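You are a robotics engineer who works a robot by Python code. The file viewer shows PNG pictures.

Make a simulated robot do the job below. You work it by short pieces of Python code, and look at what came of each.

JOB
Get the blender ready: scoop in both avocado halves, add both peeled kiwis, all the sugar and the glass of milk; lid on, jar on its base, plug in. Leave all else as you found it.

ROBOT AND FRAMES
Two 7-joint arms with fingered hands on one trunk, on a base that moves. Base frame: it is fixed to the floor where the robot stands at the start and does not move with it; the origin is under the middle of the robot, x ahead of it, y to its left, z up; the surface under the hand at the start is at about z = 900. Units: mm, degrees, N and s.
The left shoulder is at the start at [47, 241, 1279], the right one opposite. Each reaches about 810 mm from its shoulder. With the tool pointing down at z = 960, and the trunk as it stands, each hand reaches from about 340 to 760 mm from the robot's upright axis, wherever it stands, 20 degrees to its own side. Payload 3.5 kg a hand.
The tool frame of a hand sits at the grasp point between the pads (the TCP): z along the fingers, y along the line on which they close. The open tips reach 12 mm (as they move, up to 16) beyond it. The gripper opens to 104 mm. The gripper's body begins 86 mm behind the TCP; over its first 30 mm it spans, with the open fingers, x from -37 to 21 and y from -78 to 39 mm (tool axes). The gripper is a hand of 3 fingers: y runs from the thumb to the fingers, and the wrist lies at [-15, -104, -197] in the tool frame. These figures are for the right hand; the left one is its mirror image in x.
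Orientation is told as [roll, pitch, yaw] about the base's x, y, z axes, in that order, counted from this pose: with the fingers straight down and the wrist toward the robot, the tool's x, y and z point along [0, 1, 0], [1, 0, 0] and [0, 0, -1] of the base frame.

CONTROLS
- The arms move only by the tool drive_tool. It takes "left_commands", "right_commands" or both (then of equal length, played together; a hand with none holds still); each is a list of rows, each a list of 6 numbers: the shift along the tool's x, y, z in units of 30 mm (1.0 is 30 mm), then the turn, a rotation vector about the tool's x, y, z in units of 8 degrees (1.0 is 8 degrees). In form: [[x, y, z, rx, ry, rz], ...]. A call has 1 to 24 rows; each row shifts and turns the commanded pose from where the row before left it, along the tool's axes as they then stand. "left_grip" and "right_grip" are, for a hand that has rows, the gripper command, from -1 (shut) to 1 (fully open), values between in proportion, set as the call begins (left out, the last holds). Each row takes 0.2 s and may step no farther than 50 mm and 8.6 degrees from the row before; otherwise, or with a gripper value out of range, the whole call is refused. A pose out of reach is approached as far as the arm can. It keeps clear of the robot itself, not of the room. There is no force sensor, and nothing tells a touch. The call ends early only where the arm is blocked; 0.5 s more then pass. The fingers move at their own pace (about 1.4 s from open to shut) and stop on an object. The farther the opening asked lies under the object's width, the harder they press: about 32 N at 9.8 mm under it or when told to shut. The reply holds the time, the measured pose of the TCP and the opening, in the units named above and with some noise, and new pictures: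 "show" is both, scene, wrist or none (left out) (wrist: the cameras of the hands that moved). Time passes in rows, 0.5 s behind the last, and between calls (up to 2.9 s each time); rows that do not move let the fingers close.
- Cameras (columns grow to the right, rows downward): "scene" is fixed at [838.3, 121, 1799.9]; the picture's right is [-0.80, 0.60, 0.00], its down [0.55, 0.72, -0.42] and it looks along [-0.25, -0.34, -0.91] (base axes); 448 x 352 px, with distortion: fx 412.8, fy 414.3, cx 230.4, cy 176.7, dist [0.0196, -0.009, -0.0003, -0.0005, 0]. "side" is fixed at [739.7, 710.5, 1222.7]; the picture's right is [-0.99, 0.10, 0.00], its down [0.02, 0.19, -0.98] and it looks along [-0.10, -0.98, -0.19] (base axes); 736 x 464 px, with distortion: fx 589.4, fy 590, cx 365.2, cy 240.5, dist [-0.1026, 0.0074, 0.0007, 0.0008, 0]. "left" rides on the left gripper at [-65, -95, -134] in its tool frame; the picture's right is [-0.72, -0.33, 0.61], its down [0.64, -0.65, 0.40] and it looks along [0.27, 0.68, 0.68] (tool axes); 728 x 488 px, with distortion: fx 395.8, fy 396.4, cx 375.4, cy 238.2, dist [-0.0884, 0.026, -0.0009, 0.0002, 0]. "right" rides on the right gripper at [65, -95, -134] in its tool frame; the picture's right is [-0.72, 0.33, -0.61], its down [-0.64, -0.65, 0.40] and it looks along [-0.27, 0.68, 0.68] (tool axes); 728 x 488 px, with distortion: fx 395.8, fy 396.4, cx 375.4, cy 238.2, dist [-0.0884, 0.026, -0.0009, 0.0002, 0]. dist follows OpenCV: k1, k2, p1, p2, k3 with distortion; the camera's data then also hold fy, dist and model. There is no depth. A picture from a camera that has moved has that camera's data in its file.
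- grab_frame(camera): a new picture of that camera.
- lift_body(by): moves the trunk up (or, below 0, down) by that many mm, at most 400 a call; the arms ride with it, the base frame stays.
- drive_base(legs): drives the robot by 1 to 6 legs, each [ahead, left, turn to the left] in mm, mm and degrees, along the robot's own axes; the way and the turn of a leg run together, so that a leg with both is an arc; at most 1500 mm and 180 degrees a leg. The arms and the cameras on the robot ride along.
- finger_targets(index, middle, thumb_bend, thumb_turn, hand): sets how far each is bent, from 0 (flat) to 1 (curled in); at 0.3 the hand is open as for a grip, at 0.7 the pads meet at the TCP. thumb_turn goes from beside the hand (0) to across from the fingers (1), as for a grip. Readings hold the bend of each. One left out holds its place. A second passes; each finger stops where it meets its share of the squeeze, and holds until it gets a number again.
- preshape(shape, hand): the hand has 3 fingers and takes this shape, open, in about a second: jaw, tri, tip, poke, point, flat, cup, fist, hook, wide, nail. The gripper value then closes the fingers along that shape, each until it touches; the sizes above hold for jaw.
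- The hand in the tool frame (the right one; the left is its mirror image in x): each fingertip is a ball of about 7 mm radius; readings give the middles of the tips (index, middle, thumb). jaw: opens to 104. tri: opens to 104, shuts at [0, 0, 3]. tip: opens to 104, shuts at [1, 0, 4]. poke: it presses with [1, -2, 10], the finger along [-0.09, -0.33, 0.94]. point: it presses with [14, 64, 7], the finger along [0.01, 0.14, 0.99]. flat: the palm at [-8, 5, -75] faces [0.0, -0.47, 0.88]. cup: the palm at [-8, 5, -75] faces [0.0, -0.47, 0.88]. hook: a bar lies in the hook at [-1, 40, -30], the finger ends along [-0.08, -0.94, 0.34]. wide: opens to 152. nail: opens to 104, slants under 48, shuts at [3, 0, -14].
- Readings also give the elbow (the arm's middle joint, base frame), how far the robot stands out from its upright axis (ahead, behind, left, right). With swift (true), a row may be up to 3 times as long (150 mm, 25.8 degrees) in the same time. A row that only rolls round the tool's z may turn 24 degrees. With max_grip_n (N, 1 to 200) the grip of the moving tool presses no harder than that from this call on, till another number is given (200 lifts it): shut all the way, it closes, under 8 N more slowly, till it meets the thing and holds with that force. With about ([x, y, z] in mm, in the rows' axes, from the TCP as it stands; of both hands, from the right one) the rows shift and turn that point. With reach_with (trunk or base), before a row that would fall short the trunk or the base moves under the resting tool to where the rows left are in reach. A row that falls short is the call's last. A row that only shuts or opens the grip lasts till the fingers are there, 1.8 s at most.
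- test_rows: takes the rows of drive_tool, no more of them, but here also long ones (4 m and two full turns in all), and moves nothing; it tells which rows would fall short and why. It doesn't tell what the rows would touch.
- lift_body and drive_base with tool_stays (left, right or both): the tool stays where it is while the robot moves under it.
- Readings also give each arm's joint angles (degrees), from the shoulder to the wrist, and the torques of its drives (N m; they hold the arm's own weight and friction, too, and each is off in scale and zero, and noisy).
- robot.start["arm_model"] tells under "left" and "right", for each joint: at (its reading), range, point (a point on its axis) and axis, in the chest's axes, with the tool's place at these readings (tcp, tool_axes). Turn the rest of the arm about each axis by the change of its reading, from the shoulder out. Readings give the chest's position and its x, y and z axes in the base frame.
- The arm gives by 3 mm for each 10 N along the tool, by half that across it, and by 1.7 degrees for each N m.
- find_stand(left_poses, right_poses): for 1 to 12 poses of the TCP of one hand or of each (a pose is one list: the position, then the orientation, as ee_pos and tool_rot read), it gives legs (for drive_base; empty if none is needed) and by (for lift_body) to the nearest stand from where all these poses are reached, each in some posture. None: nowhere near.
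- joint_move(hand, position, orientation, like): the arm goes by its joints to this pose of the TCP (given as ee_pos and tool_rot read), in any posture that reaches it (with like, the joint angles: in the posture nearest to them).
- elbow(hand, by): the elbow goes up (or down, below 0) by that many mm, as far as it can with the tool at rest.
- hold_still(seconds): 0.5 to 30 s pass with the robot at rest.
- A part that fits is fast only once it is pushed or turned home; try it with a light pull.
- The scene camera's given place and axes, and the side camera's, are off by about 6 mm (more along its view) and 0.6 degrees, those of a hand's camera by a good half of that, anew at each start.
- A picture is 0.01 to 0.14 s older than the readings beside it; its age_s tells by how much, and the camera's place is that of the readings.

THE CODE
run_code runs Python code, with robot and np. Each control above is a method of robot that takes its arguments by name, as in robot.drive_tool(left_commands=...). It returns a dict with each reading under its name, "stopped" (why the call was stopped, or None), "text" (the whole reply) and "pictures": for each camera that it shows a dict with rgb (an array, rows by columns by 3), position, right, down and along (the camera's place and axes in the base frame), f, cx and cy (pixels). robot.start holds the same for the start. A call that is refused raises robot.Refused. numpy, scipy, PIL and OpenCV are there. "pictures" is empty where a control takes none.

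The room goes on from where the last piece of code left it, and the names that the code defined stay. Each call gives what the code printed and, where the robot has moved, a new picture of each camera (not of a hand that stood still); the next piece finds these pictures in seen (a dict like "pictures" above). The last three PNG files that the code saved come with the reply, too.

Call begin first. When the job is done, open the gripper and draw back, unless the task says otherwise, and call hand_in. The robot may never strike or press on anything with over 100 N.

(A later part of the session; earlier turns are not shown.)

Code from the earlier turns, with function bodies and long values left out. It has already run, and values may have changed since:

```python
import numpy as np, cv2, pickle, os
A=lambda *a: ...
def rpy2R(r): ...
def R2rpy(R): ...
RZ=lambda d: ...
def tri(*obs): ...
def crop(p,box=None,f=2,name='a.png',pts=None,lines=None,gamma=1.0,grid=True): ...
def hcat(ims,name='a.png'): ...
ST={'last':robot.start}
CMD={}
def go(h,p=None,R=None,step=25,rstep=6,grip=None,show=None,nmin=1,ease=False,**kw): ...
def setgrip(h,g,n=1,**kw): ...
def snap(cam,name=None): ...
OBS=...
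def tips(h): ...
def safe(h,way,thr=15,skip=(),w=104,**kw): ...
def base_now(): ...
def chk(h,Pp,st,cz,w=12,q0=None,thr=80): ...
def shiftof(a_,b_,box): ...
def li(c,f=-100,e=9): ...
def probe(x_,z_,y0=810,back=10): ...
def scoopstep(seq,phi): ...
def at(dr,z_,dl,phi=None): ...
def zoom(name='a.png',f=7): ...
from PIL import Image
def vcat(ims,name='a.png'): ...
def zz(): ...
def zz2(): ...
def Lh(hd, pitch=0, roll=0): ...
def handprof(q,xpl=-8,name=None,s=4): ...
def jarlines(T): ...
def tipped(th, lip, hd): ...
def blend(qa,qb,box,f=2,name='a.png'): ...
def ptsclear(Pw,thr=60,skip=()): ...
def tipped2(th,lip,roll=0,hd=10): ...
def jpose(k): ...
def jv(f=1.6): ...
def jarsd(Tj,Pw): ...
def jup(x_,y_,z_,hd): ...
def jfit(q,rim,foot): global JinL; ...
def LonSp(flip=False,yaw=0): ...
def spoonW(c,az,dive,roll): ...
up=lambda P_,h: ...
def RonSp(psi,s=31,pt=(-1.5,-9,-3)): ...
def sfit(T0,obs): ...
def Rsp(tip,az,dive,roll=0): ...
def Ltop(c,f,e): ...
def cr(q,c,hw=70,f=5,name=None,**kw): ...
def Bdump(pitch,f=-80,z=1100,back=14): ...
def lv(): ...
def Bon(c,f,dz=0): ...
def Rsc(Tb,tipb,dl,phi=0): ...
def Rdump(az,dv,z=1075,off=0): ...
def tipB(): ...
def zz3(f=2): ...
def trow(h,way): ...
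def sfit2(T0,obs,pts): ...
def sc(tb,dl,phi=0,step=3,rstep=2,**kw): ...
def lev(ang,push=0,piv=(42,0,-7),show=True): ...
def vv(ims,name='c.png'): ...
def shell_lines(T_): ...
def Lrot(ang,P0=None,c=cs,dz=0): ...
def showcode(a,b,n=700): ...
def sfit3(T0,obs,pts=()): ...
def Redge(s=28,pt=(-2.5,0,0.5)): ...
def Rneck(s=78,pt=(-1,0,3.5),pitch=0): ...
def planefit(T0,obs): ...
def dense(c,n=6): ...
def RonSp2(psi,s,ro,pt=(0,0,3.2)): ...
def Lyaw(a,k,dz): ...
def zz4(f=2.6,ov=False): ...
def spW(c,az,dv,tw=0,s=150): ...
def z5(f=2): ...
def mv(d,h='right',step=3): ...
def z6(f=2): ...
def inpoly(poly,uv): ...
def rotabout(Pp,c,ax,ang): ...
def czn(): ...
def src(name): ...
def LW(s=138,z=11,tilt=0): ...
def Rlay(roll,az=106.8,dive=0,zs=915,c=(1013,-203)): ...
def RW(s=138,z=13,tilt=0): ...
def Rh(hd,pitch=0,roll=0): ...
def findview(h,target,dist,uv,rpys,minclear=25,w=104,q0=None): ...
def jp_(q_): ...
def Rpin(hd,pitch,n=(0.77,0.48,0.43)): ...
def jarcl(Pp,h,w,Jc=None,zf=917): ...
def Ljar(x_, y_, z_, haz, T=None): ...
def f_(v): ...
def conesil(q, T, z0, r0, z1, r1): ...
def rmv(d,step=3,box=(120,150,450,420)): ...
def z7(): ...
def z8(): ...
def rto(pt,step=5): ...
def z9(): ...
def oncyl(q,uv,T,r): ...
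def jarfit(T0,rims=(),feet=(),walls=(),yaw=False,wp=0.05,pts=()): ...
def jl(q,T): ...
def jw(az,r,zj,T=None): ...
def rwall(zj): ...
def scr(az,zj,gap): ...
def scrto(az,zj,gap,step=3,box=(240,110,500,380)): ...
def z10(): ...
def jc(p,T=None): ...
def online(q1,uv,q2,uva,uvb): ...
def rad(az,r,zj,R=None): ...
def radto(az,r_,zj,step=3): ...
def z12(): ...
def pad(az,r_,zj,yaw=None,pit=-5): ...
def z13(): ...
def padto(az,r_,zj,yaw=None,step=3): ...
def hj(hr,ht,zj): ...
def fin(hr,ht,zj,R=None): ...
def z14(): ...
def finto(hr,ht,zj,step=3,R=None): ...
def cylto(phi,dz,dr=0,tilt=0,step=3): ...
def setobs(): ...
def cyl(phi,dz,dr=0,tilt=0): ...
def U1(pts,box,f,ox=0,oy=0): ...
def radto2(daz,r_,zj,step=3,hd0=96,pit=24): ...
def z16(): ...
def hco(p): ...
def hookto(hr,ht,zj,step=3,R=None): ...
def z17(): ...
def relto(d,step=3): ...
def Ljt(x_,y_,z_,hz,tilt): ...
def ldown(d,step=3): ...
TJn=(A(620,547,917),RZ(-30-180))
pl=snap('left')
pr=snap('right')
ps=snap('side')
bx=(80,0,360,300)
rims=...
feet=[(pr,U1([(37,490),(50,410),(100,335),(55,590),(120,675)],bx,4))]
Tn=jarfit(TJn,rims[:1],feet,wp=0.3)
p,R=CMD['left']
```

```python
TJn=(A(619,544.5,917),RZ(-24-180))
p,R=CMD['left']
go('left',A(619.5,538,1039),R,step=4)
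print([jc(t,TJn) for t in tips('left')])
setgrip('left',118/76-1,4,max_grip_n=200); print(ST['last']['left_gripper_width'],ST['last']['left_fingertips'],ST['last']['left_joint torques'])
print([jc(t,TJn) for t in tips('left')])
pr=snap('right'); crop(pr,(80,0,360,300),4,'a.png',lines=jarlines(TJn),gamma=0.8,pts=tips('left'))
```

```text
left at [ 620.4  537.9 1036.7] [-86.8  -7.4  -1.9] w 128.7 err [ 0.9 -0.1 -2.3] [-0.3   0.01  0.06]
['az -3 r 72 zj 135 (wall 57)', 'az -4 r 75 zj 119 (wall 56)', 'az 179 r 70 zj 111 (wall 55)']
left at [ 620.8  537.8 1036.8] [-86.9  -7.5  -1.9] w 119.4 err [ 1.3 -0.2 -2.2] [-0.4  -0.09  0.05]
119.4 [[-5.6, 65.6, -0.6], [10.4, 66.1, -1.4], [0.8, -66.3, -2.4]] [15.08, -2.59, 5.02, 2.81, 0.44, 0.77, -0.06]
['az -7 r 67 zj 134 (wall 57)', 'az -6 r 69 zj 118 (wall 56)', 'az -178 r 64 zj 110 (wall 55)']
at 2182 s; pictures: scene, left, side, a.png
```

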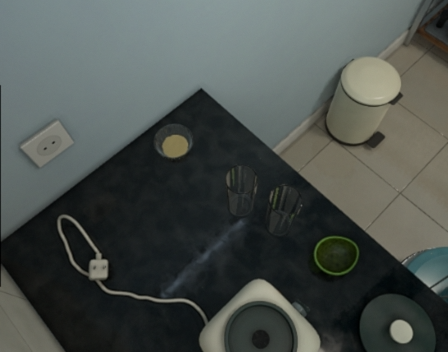

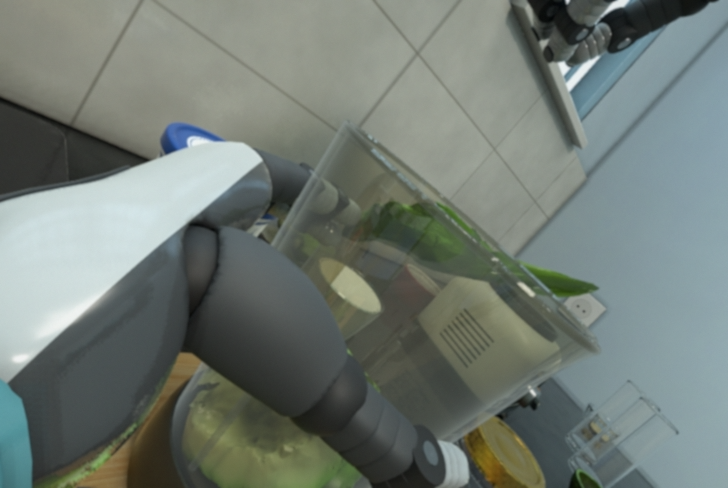

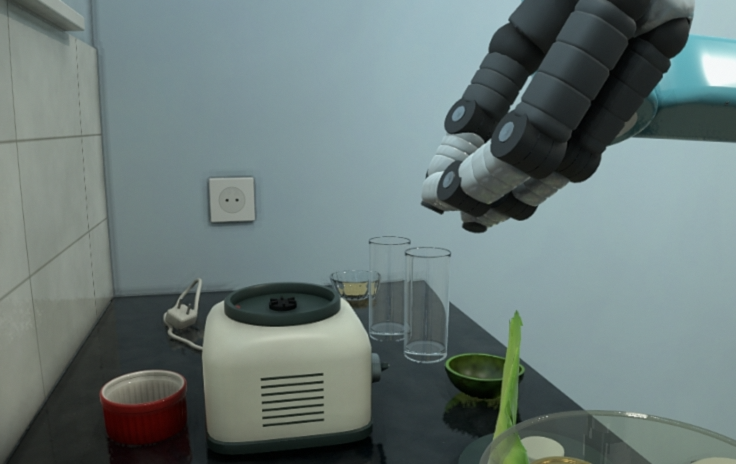

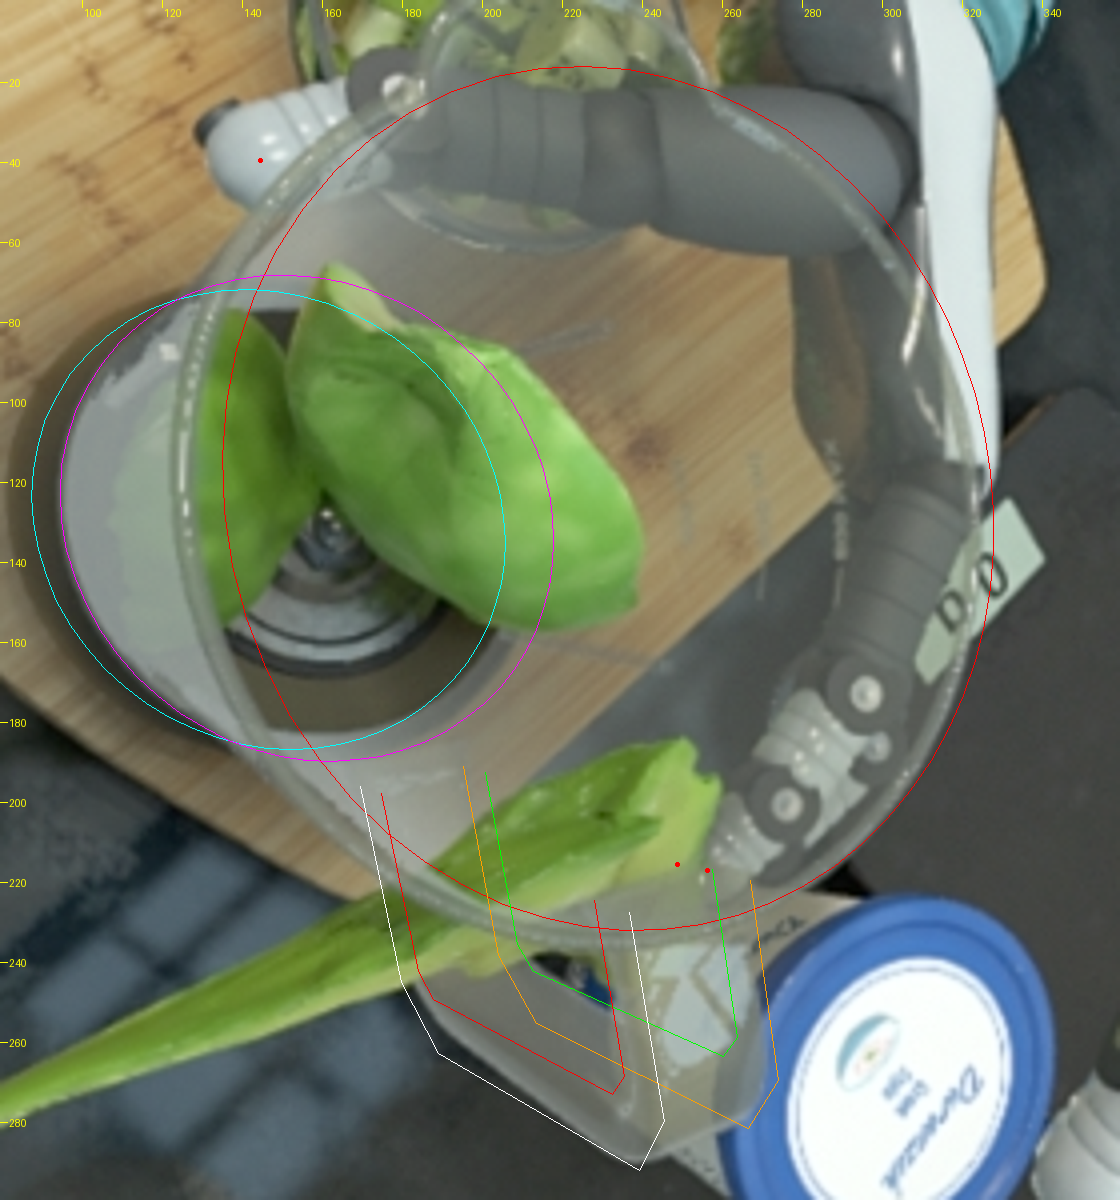

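```python
setgrip('left',112/76-1,5,max_grip_n=200); print(ST['last']['left_gripper_width'],ST['last']['left_fingertips'],ST['last']['left_joint torques'])
pl=snap('left'); ps=snap('side'); pr=snap('right')
cen=tips('left'); print(cen)
TJn=(A(619.5,541,917),RZ(-25-180))
crop(pr,(0,0,360,300),4,'a.png',lines=jarlines(TJn),gamma=0.8,pts=tips('left'))
OBS['jar']=(619.5,541,66,1092); OBS['jarh']=(711,498,16,1082)
c0=A(619.5,541,0)
def pushpose(az,yawoff,pit,z=1043,back=0,r_=101):
    e=A(np.cos(np.radians(az)),np.sin(np.radians(az)),0); t=A(-e[1],e[0],0)
    return (c0+e*r_-t*(11+back)+A(0,0,z),rpy2R([0,pit,az+90+yawoff]))
for yo in (0,15,-15):
  for pit in (-10,-25):
    print(yo,pit,[chk('right',pushpose(az,yo,pit,back=22),base_now(),czn(),thr=25,q0=A([70,20,-70,80,30,-60,0])) for az in (-25,10)])
print(tri((ps,(516,312)),(pl,(597,287))))
```

```text
left at [ 620.7  536.4 1036.4] [-86.8  -7.2  -1.9] w 115.3 err [ 1.2 -1.6 -2.6] [-0.29  0.21  0.06]
115.3 [[-5.6, 65.6, -0.6], [11.0, 61.7, 1.1], [0.5, -62.5, -1.3]] [15.53, -1.86, 5.71, 2.61, 0.62, 0.87, -0.16]
[[ 685.05  534.55 1050.2 ]
 [ 683.25  533.84 1033.18]
 [ 558.82  539.78 1028.14]]
0 -10 [([67, 43, -53, 86, 77, -58, -12], 0.0, {'jar': (16, 'hand6'), 'jarh': (-23, 'hand7')}), ([88, 9, -56, 11, 103, -82, -83], 0.3, {'yog': (16, 'hand8'), 'jar': (16, 'hand6'), 'jarh': (-9, 'hand10')})]
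0 -25 [([59, 50, -52, 92, 84, -38, -19], 0.0, {'jar': (18, 'hand6'), 'jarh': (-16, 'hand7')}), ([85, 11, -50, 8, 113, -83, -92], 1.4, {'yog': (19, 'hand8'), 'jar': (18, 'hand6'), 'jarh': (-5, 'hand10')})]
15 -10 [([71, 40, -54, 75, 93, -63, -37], 0.0, {'jar': (8, 'hand6'), 'jarh': (-22, 'hand7')}), ([90, 6, -57, 6, 103, -93, -95], 35.0, {'yog': (17, 'hand8'), 'jar': (8, 'hand6'), 'jarh': (-1, 'hand10')})]
15 -25 [([62, 45, -51, 78, 107, -51, -49], 0.0, {'jar': (14, 'hand6'), 'jarh': (-16, 'hand7')}), ([82, 15, -49, 19, 112, -93, -93], 45.2, {'yog': (20, 'hand8'), 'jar': (14, 'hand6'), 'jarh': (0, 'hand11')})]
-15 -10 [([63, 42, -50, 95, 58, -61, 12], 0.1, {'jar': (23, 'hand5'), 'jarh': (-19, 'hand7')}), ([77, 25, -55, 51, 95, -67, -50], 0.1, {'yog': (14, 'hand8'), 'jar': (23, 'hand5'), 'jarh': (-17, 'hand10')})]
-15 -25 [([54, 49, -49, 103, 51, -42, 17], 0.0, {'jar': (22, 'hand6'), 'jarh': (-15, 'hand7')}), ([70, 30, -50, 56, 107, -59, -60], 0.0, {'yog': (18, 'hand8'), 'jar': (22, 'hand6'), 'jarh': (-13, 'hand10')})]
(array([ 616.05,  392.86, 1109.63]), [2.4, 2.4])
at 2187 s; pictures: scene, left, side, a.png
```

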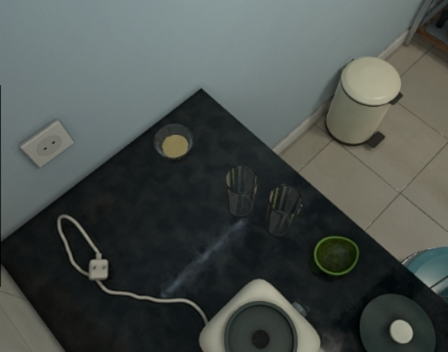

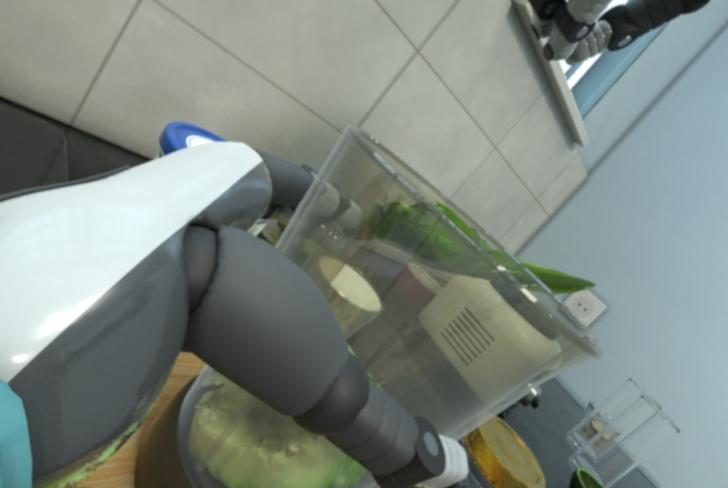

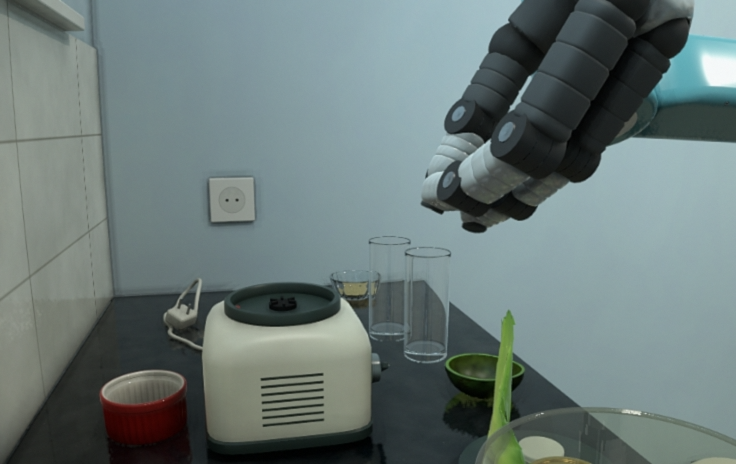

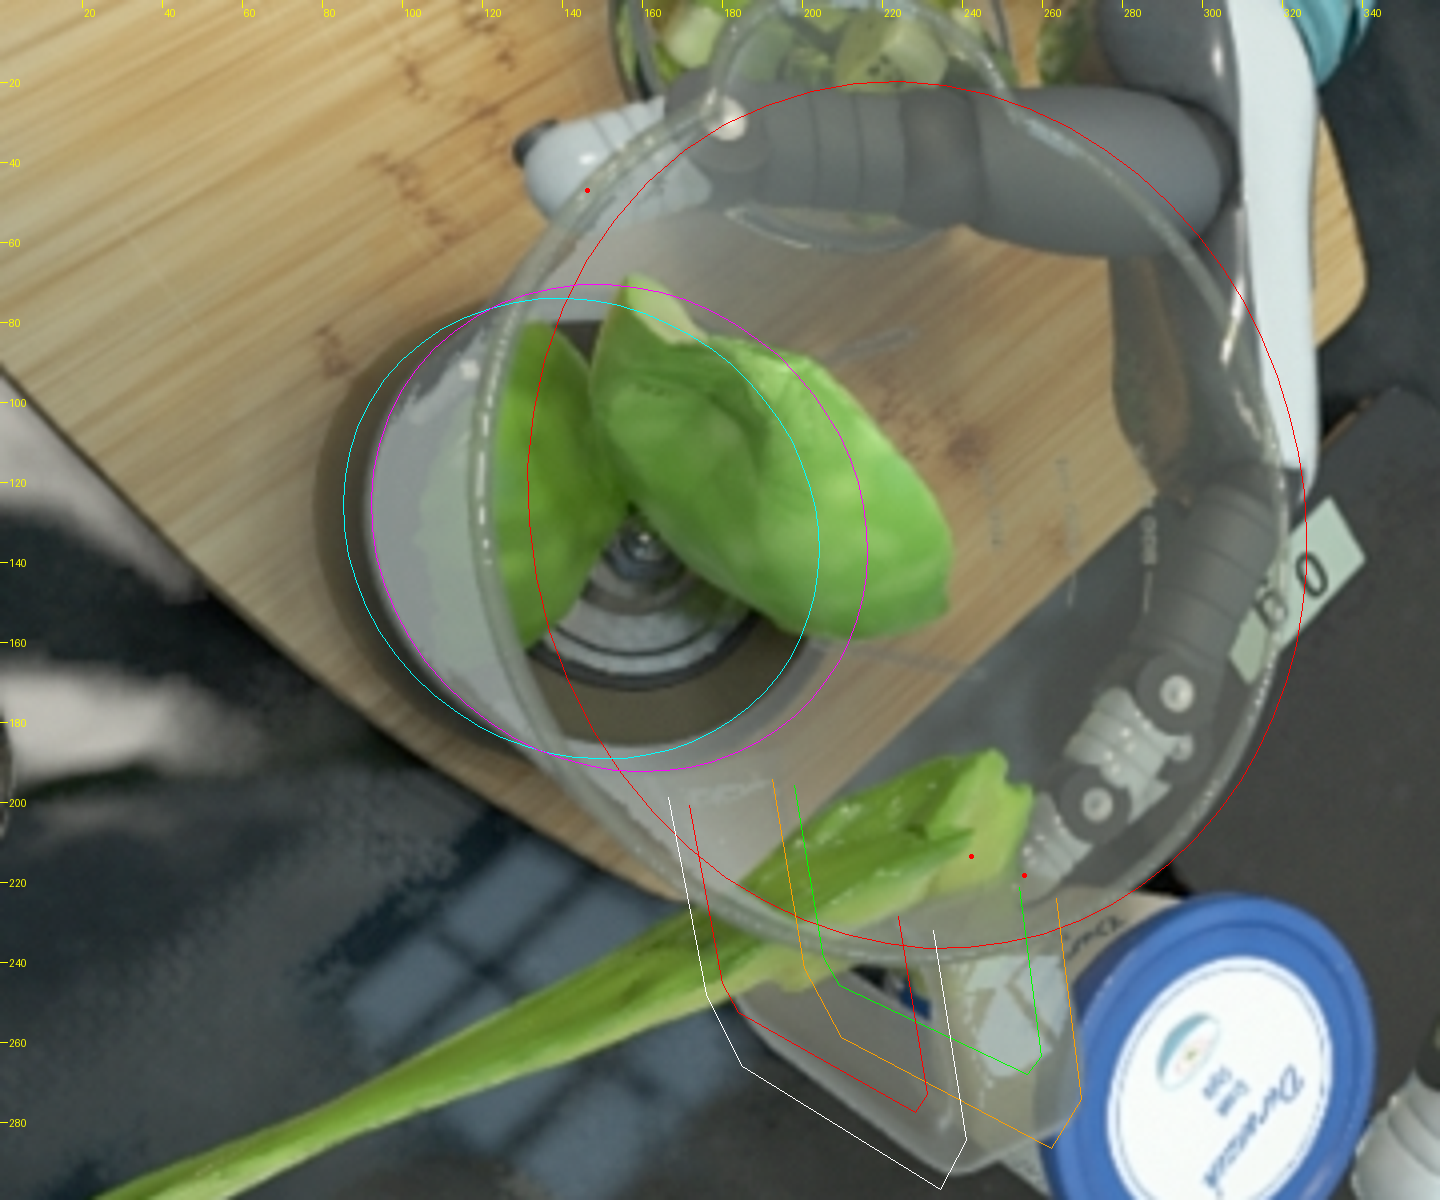

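```python
c0=A(620,536.5,0); TJn=(A(620,536.5,917),RZ(-22-180))
OBS['jar']=(620,536.5,66,1092); OBS['jarh']=(713,499,16,1082)
P0=pushpose(-22,-8,-25,z=1043,back=36)
print(P0[0],R2rpy(P0[1]))
way=[(A(690,470,1190),A([-10,0,75])),(P0[0]+A(0,0,110),P0[1]),(P0[0]+A(0,0,40),P0[1])]
print(trow('right',[(w[0],rpy2R(w[1]) if np.ndim(w[1])==1 else w[1]) for w in way]+[P0]+[pushpose(a,-8-(a+22)*0.45,-25,back=18) for a in (-22,-10,0,10)]))
safe('right',way,thr=3,w=12,step=15)
pr=snap('right'); crop(pr,None,2,'a.png',lines=jarlines(TJn),gamma=0.8)
```

```text
[ 696.04  455.09 1043.  ] [  0. -25.  60.]
every row is in reach
right fingertips at the last pose, as now bent (base frame): [[721.0, 537.0, 1043.0], [738.0, 534.0, 1044.0], [724.0, 515.0, 1035.0]]
right at [ 698.6  454.7 1082.9] [  0.3 -24.7  59.9] w 8.8 err [ 2.56 -0.39 -0.1 ] [-0.12  0.39  0.03]
at 2194 s; pictures: scene, right, side, a.png
```

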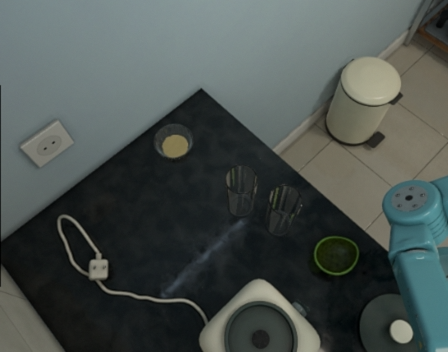

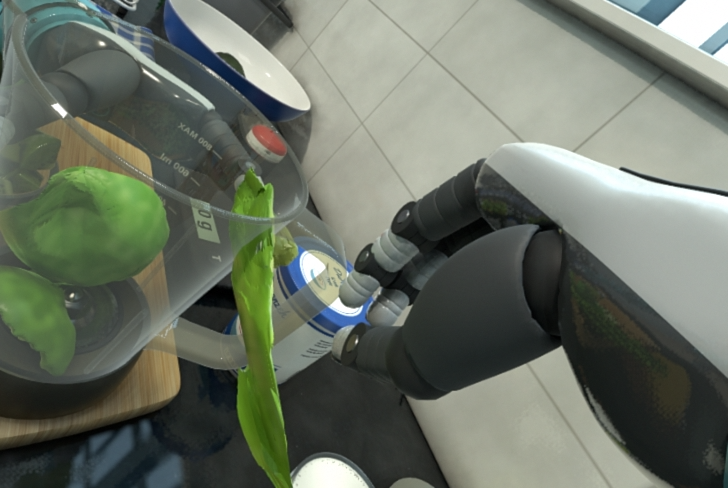

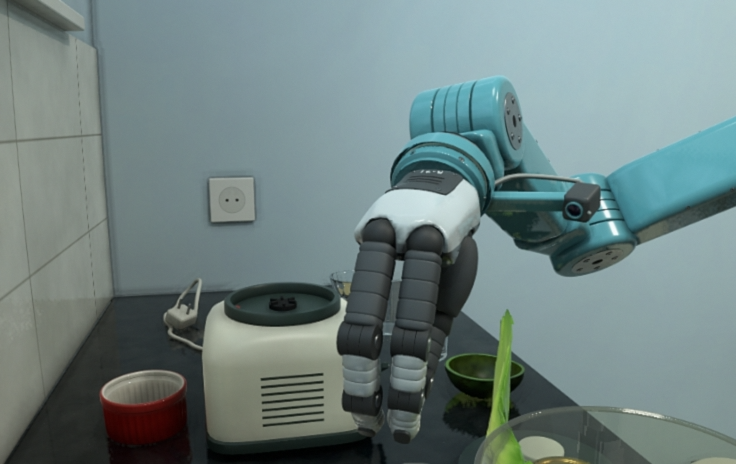

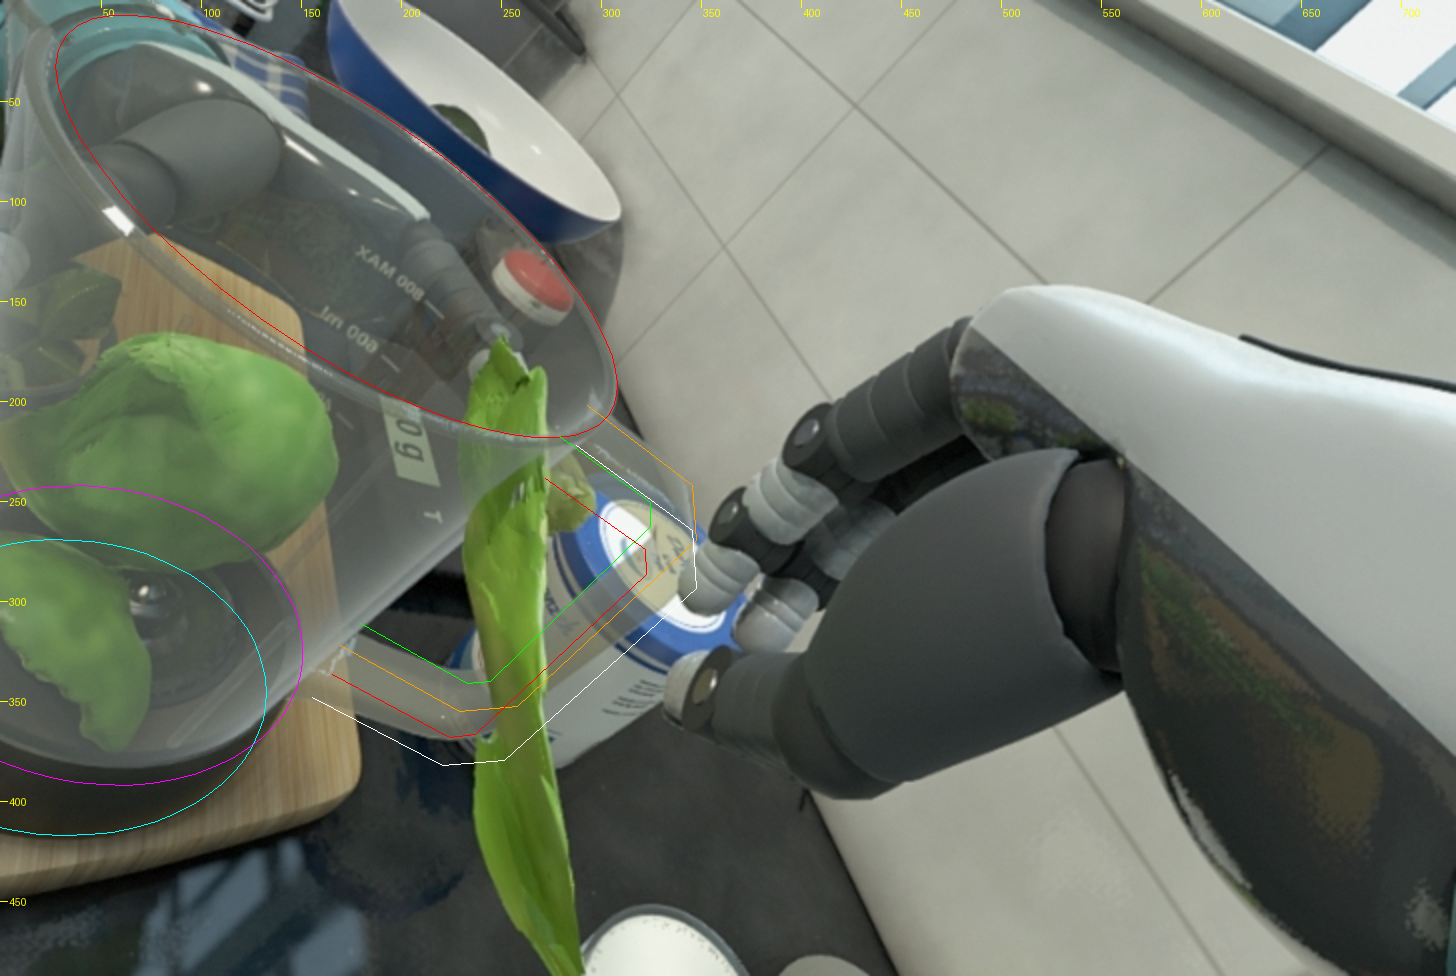

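```python
def pushto(az,back=20,z=1049,step=3):
    P_=pushpose(az,-8-(az+22)*0.45,-25,z=z,back=back); go('right',P_[0]-A(2,0,0),P_[1],step=step,rstep=2); r=ST['last']
    print('  R',r['right_joint torques'],'L',r['left_joint torques'],'Lpos',r['left_ee_pos'],r['left_tool_rot'],r['left_fingertips'],r['right_fingertips'])
    q=snap('right'); return q
def zz(q,name=None): return crop(q,(150,80,450,380),3,name,gamma=0.8)
a0=pushto(-22,36,step=8); a1=pushto(-22,20); a2=pushto(-12,20)
hcat([zz(a1),zz(a2)],'a.png')
```

```text
right at [ 694.4  452.5 1048.2] [  0.3 -24.7  59.9] w 8.8 err [ 0.36 -2.59 -0.8 ] [-0.12  0.39  0.03]
  R [11.73, 4.54, 4.29, 3.13, 0.23, 0.76, 0.15] L [16.26, -2.08, 6.22, 2.33, 0.6, 0.77, -0.22] Lpos [619.3, 536.9, 1037.5] [-86.4, -7.0, -2.2] [[-5.8, 63.8, -1.3], [10.3, 61.4, 2.4], [0.3, -62.0, -0.2]] [[8.2, 9.6, 4.3], [-8.4, 11.3, 4.5], [0.6, -12.3, 3.0]]
right at [ 702.8  470.4 1047.6] [  0.3 -24.7  59.9] w 8.8 err [ 2.77  0.48 -1.4 ] [-0.12  0.39  0.03]
  R [11.62, 4.03, 4.25, 3.7, 0.23, 0.9, 0.08] L [15.52, -1.76, 5.79, 3.38, 0.5, 0.74, -0.25] Lpos [619.6, 537.0, 1037.7] [-86.5, -7.3, -2.0] [[-5.5, 64.7, -0.1], [10.3, 61.4, 2.4], [0.3, -62.0, -0.2]] [[8.2, 9.6, 4.3], [-8.4, 11.3, 4.5], [0.6, -12.3, 3.0]]
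right at [ 712.9  481.9 1048.4] [  0.1 -25.2  65. ] w 8.1 err [ 2.55 -3.28 -0.6 ] [ 0.22 -0.   -0.46]
  R [14.46, 0.45, 4.21, 3.96, 0.76, 1.37, 0.15] L [15.27, -6.25, 3.87, 5.24, -0.24, 1.83, -0.31] Lpos [622.7, 541.5, 1035.9] [-86.7, -7.1, -0.5] [[-4.8, 64.9, -1.0], [10.3, 61.4, 2.4], [0.5, -60.7, -0.4]] [[8.2, 9.6, 4.3], [-8.4, 11.3, 4.5], [0.6, -12.3, 3.0]]
at 2202 s; pictures: scene, right, left, side, a.png
```

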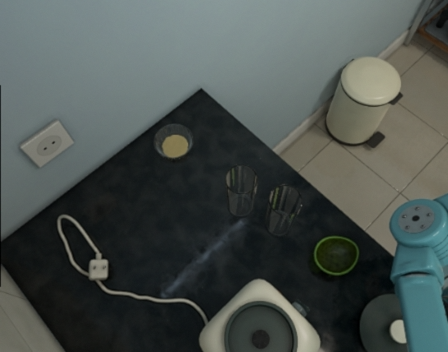

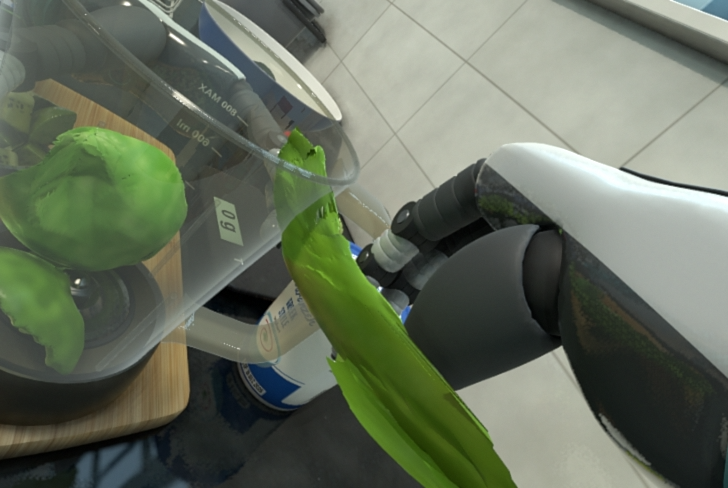

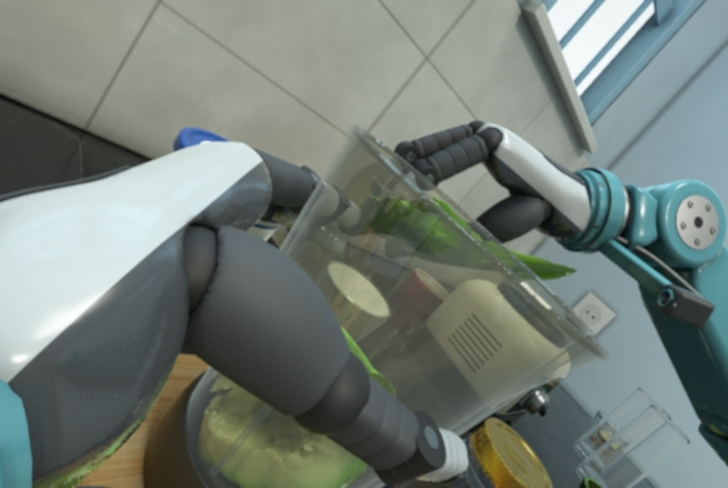

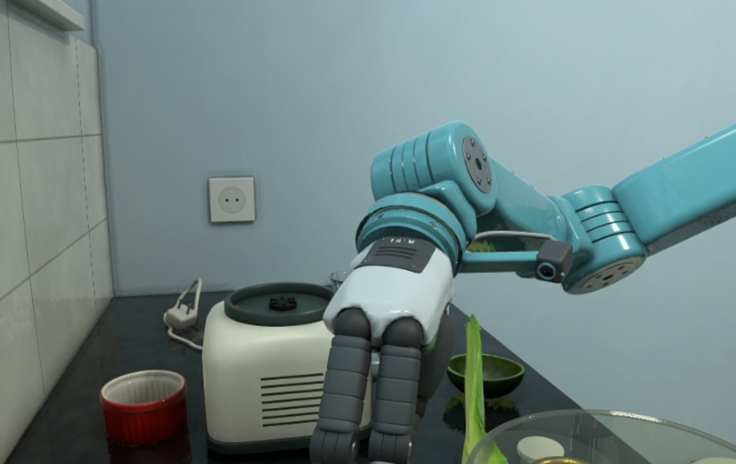

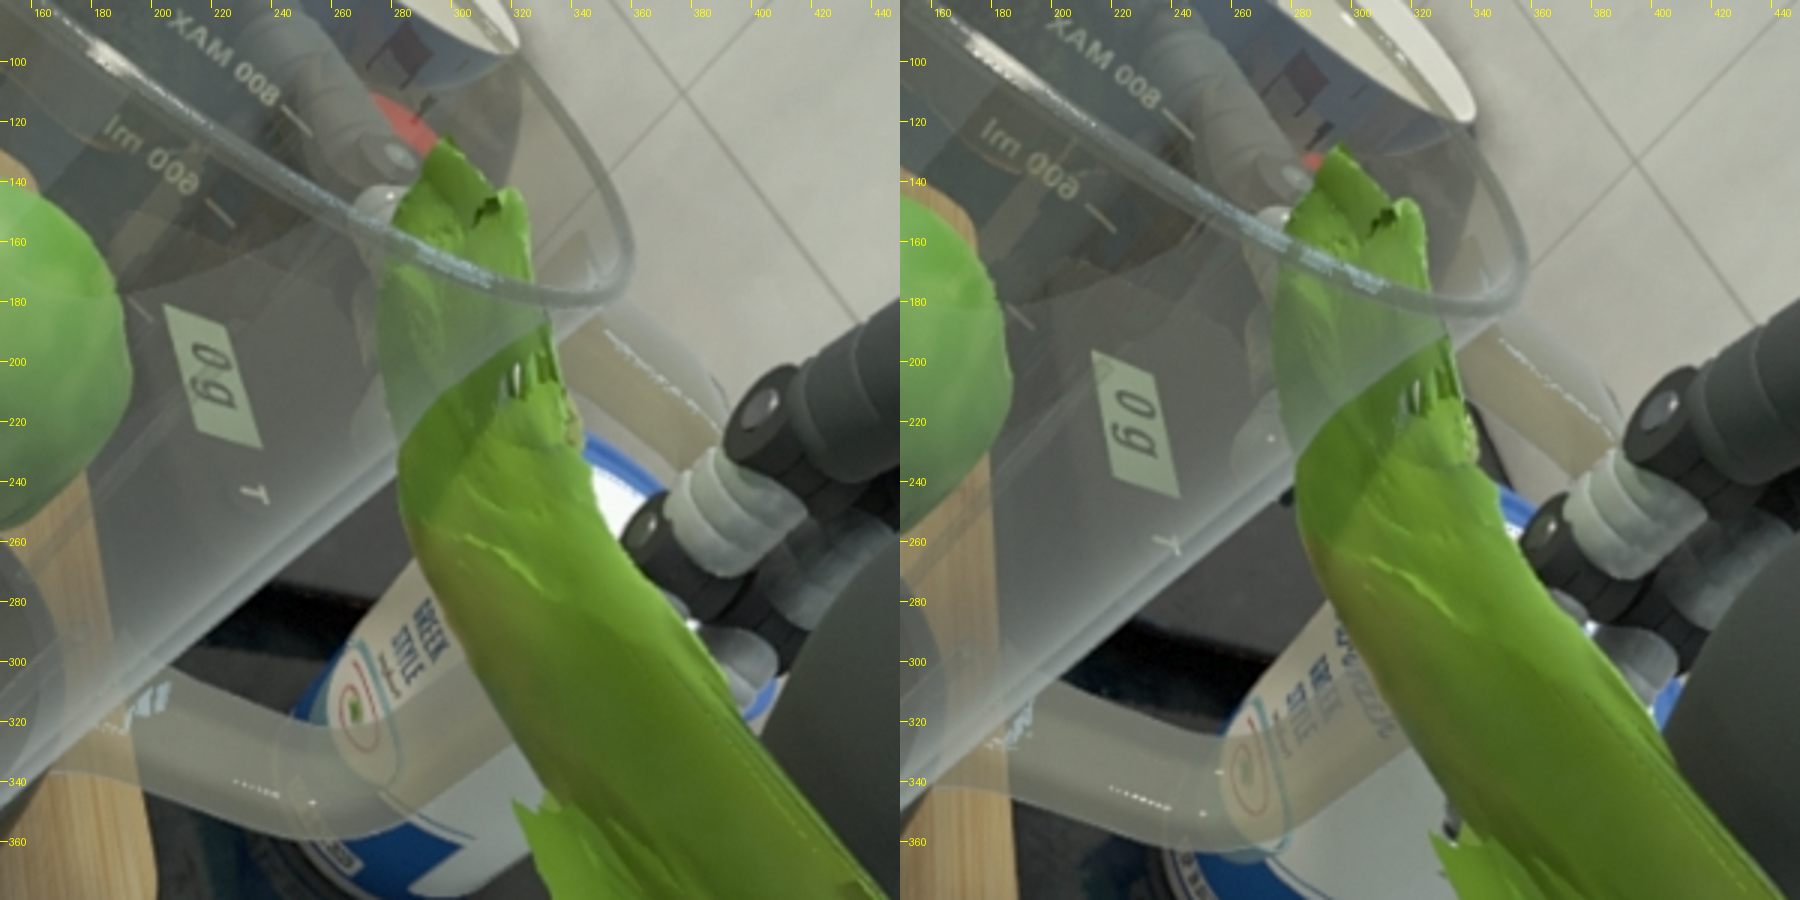

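```python
def zl(name=None): 
    global pl
    pl=snap('left'); return crop(pl,(280,110,500,330),4,name,gamma=0.8)
l2=zl()
a3=pushto(-2,20); l3=zl()
hcat([l2,l3],'b.png'); hcat([zz(a2),zz(a3)],'a.png')
```

```text
right at [ 719.2  501.4 1048.4] [  0.1 -25.   70.5] w 8.7 err [ 1.34 -0.59 -0.6 ] [ 0.03  0.09 -0.46]
  R [13.81, 1.24, 2.93, 4.73, 0.88, 0.82, 0.16] L [15.66, -3.81, 4.93, 3.04, 0.32, 0.9, -0.08] Lpos [620.3, 538.3, 1037.5] [-86.4, -7.4, -1.6] [[-5.9, 61.8, -0.5], [11.7, 63.0, 1.7], [-0.3, -63.1, 0.1]] [[9.1, 12.2, 4.0], [-8.4, 11.3, 4.5], [0.6, -12.3, 3.0]]
at 2207 s; pictures: scene, right, left, side, b.png, a.png
```

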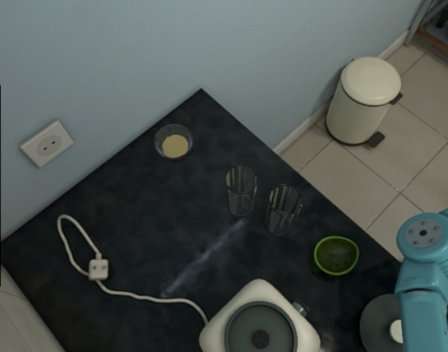

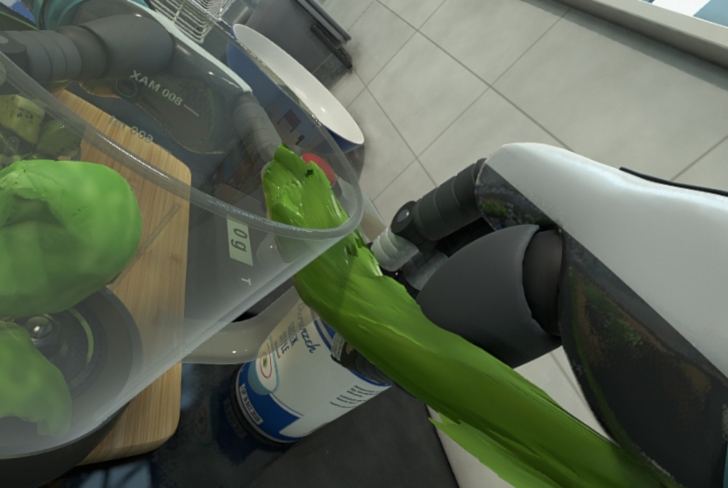

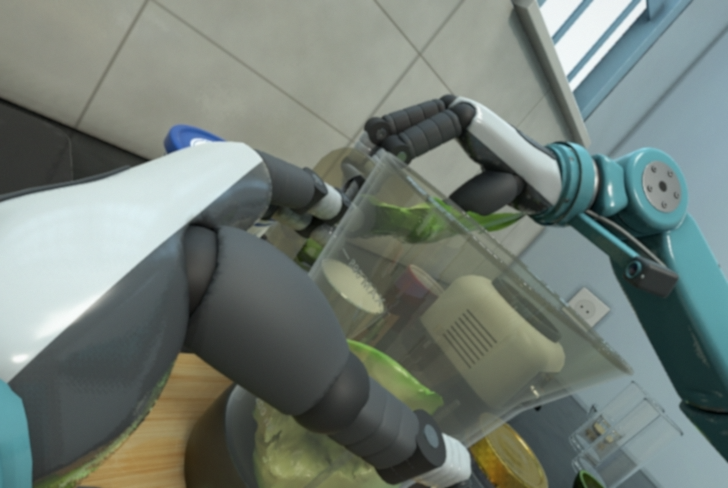

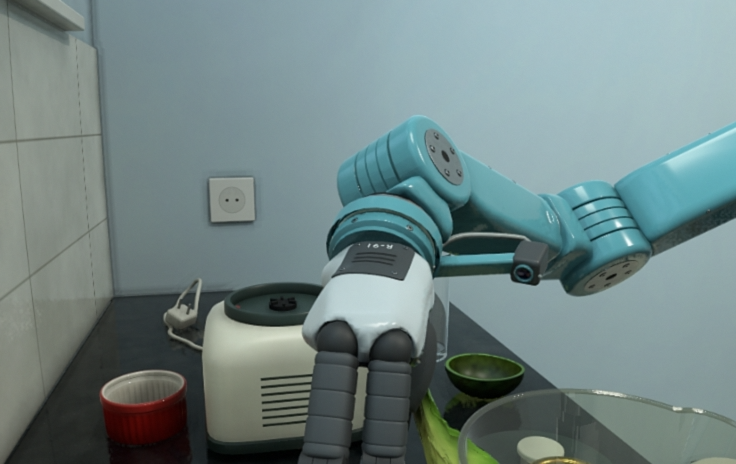

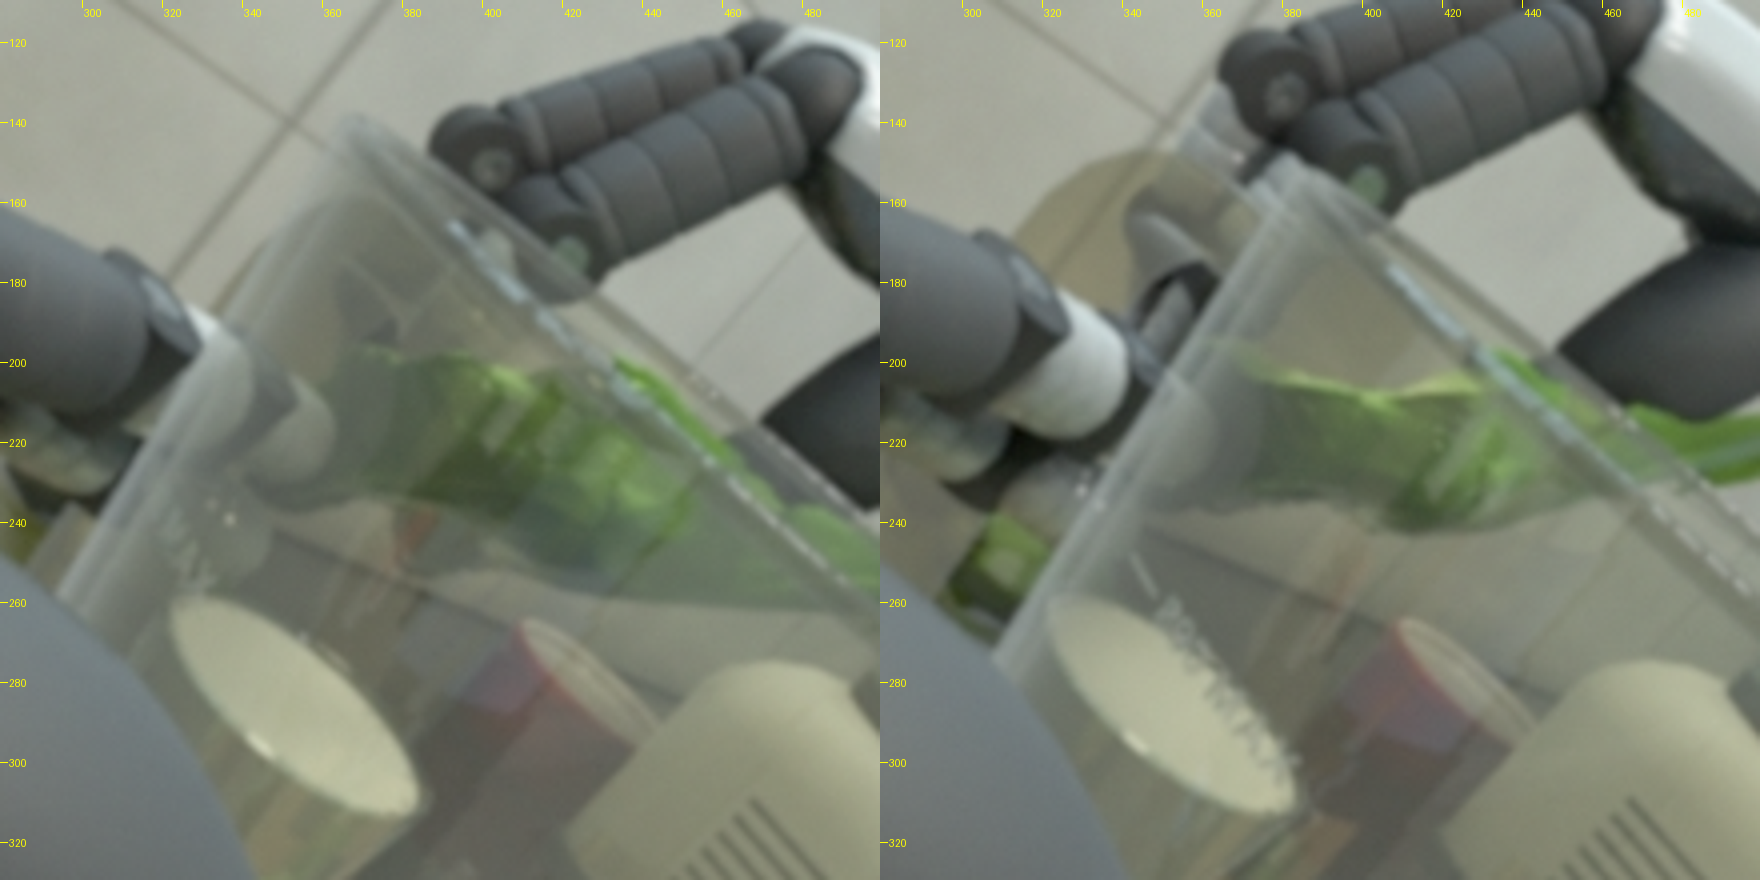

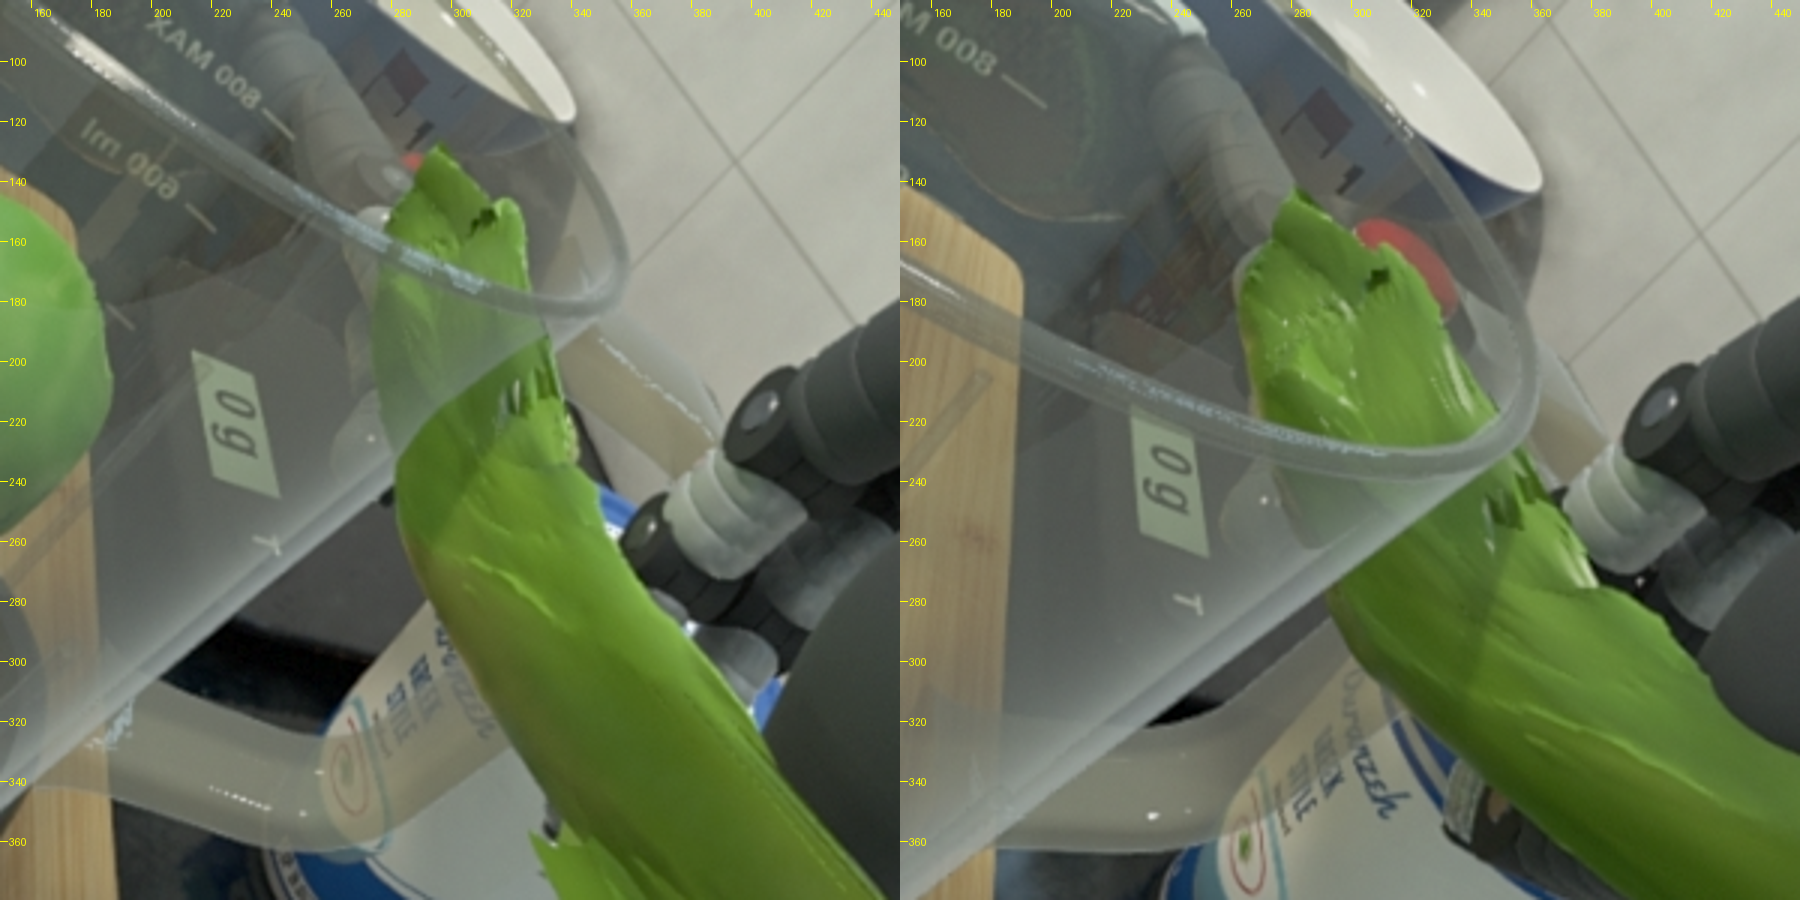

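```python
pr=snap('right'); pl=snap('left'); ps=snap('side')
Tg=(A(620,520,917),RZ(0-180))
crop(pr,(0,0,420,488),3,'a.png',lines=jarlines(Tg),gamma=0.8,pts=tips('left')); crop(pl,(150,100,680,488),3,'b.png',lines=jarlines(Tg),gamma=0.8,pts=tips('left')); crop(ps,(400,360,736,464),4,'c.png',lines=jarlines(Tg),gamma=0.8)
```

```text
at 2207 s; pictures: a.png, b.png, c.png
```

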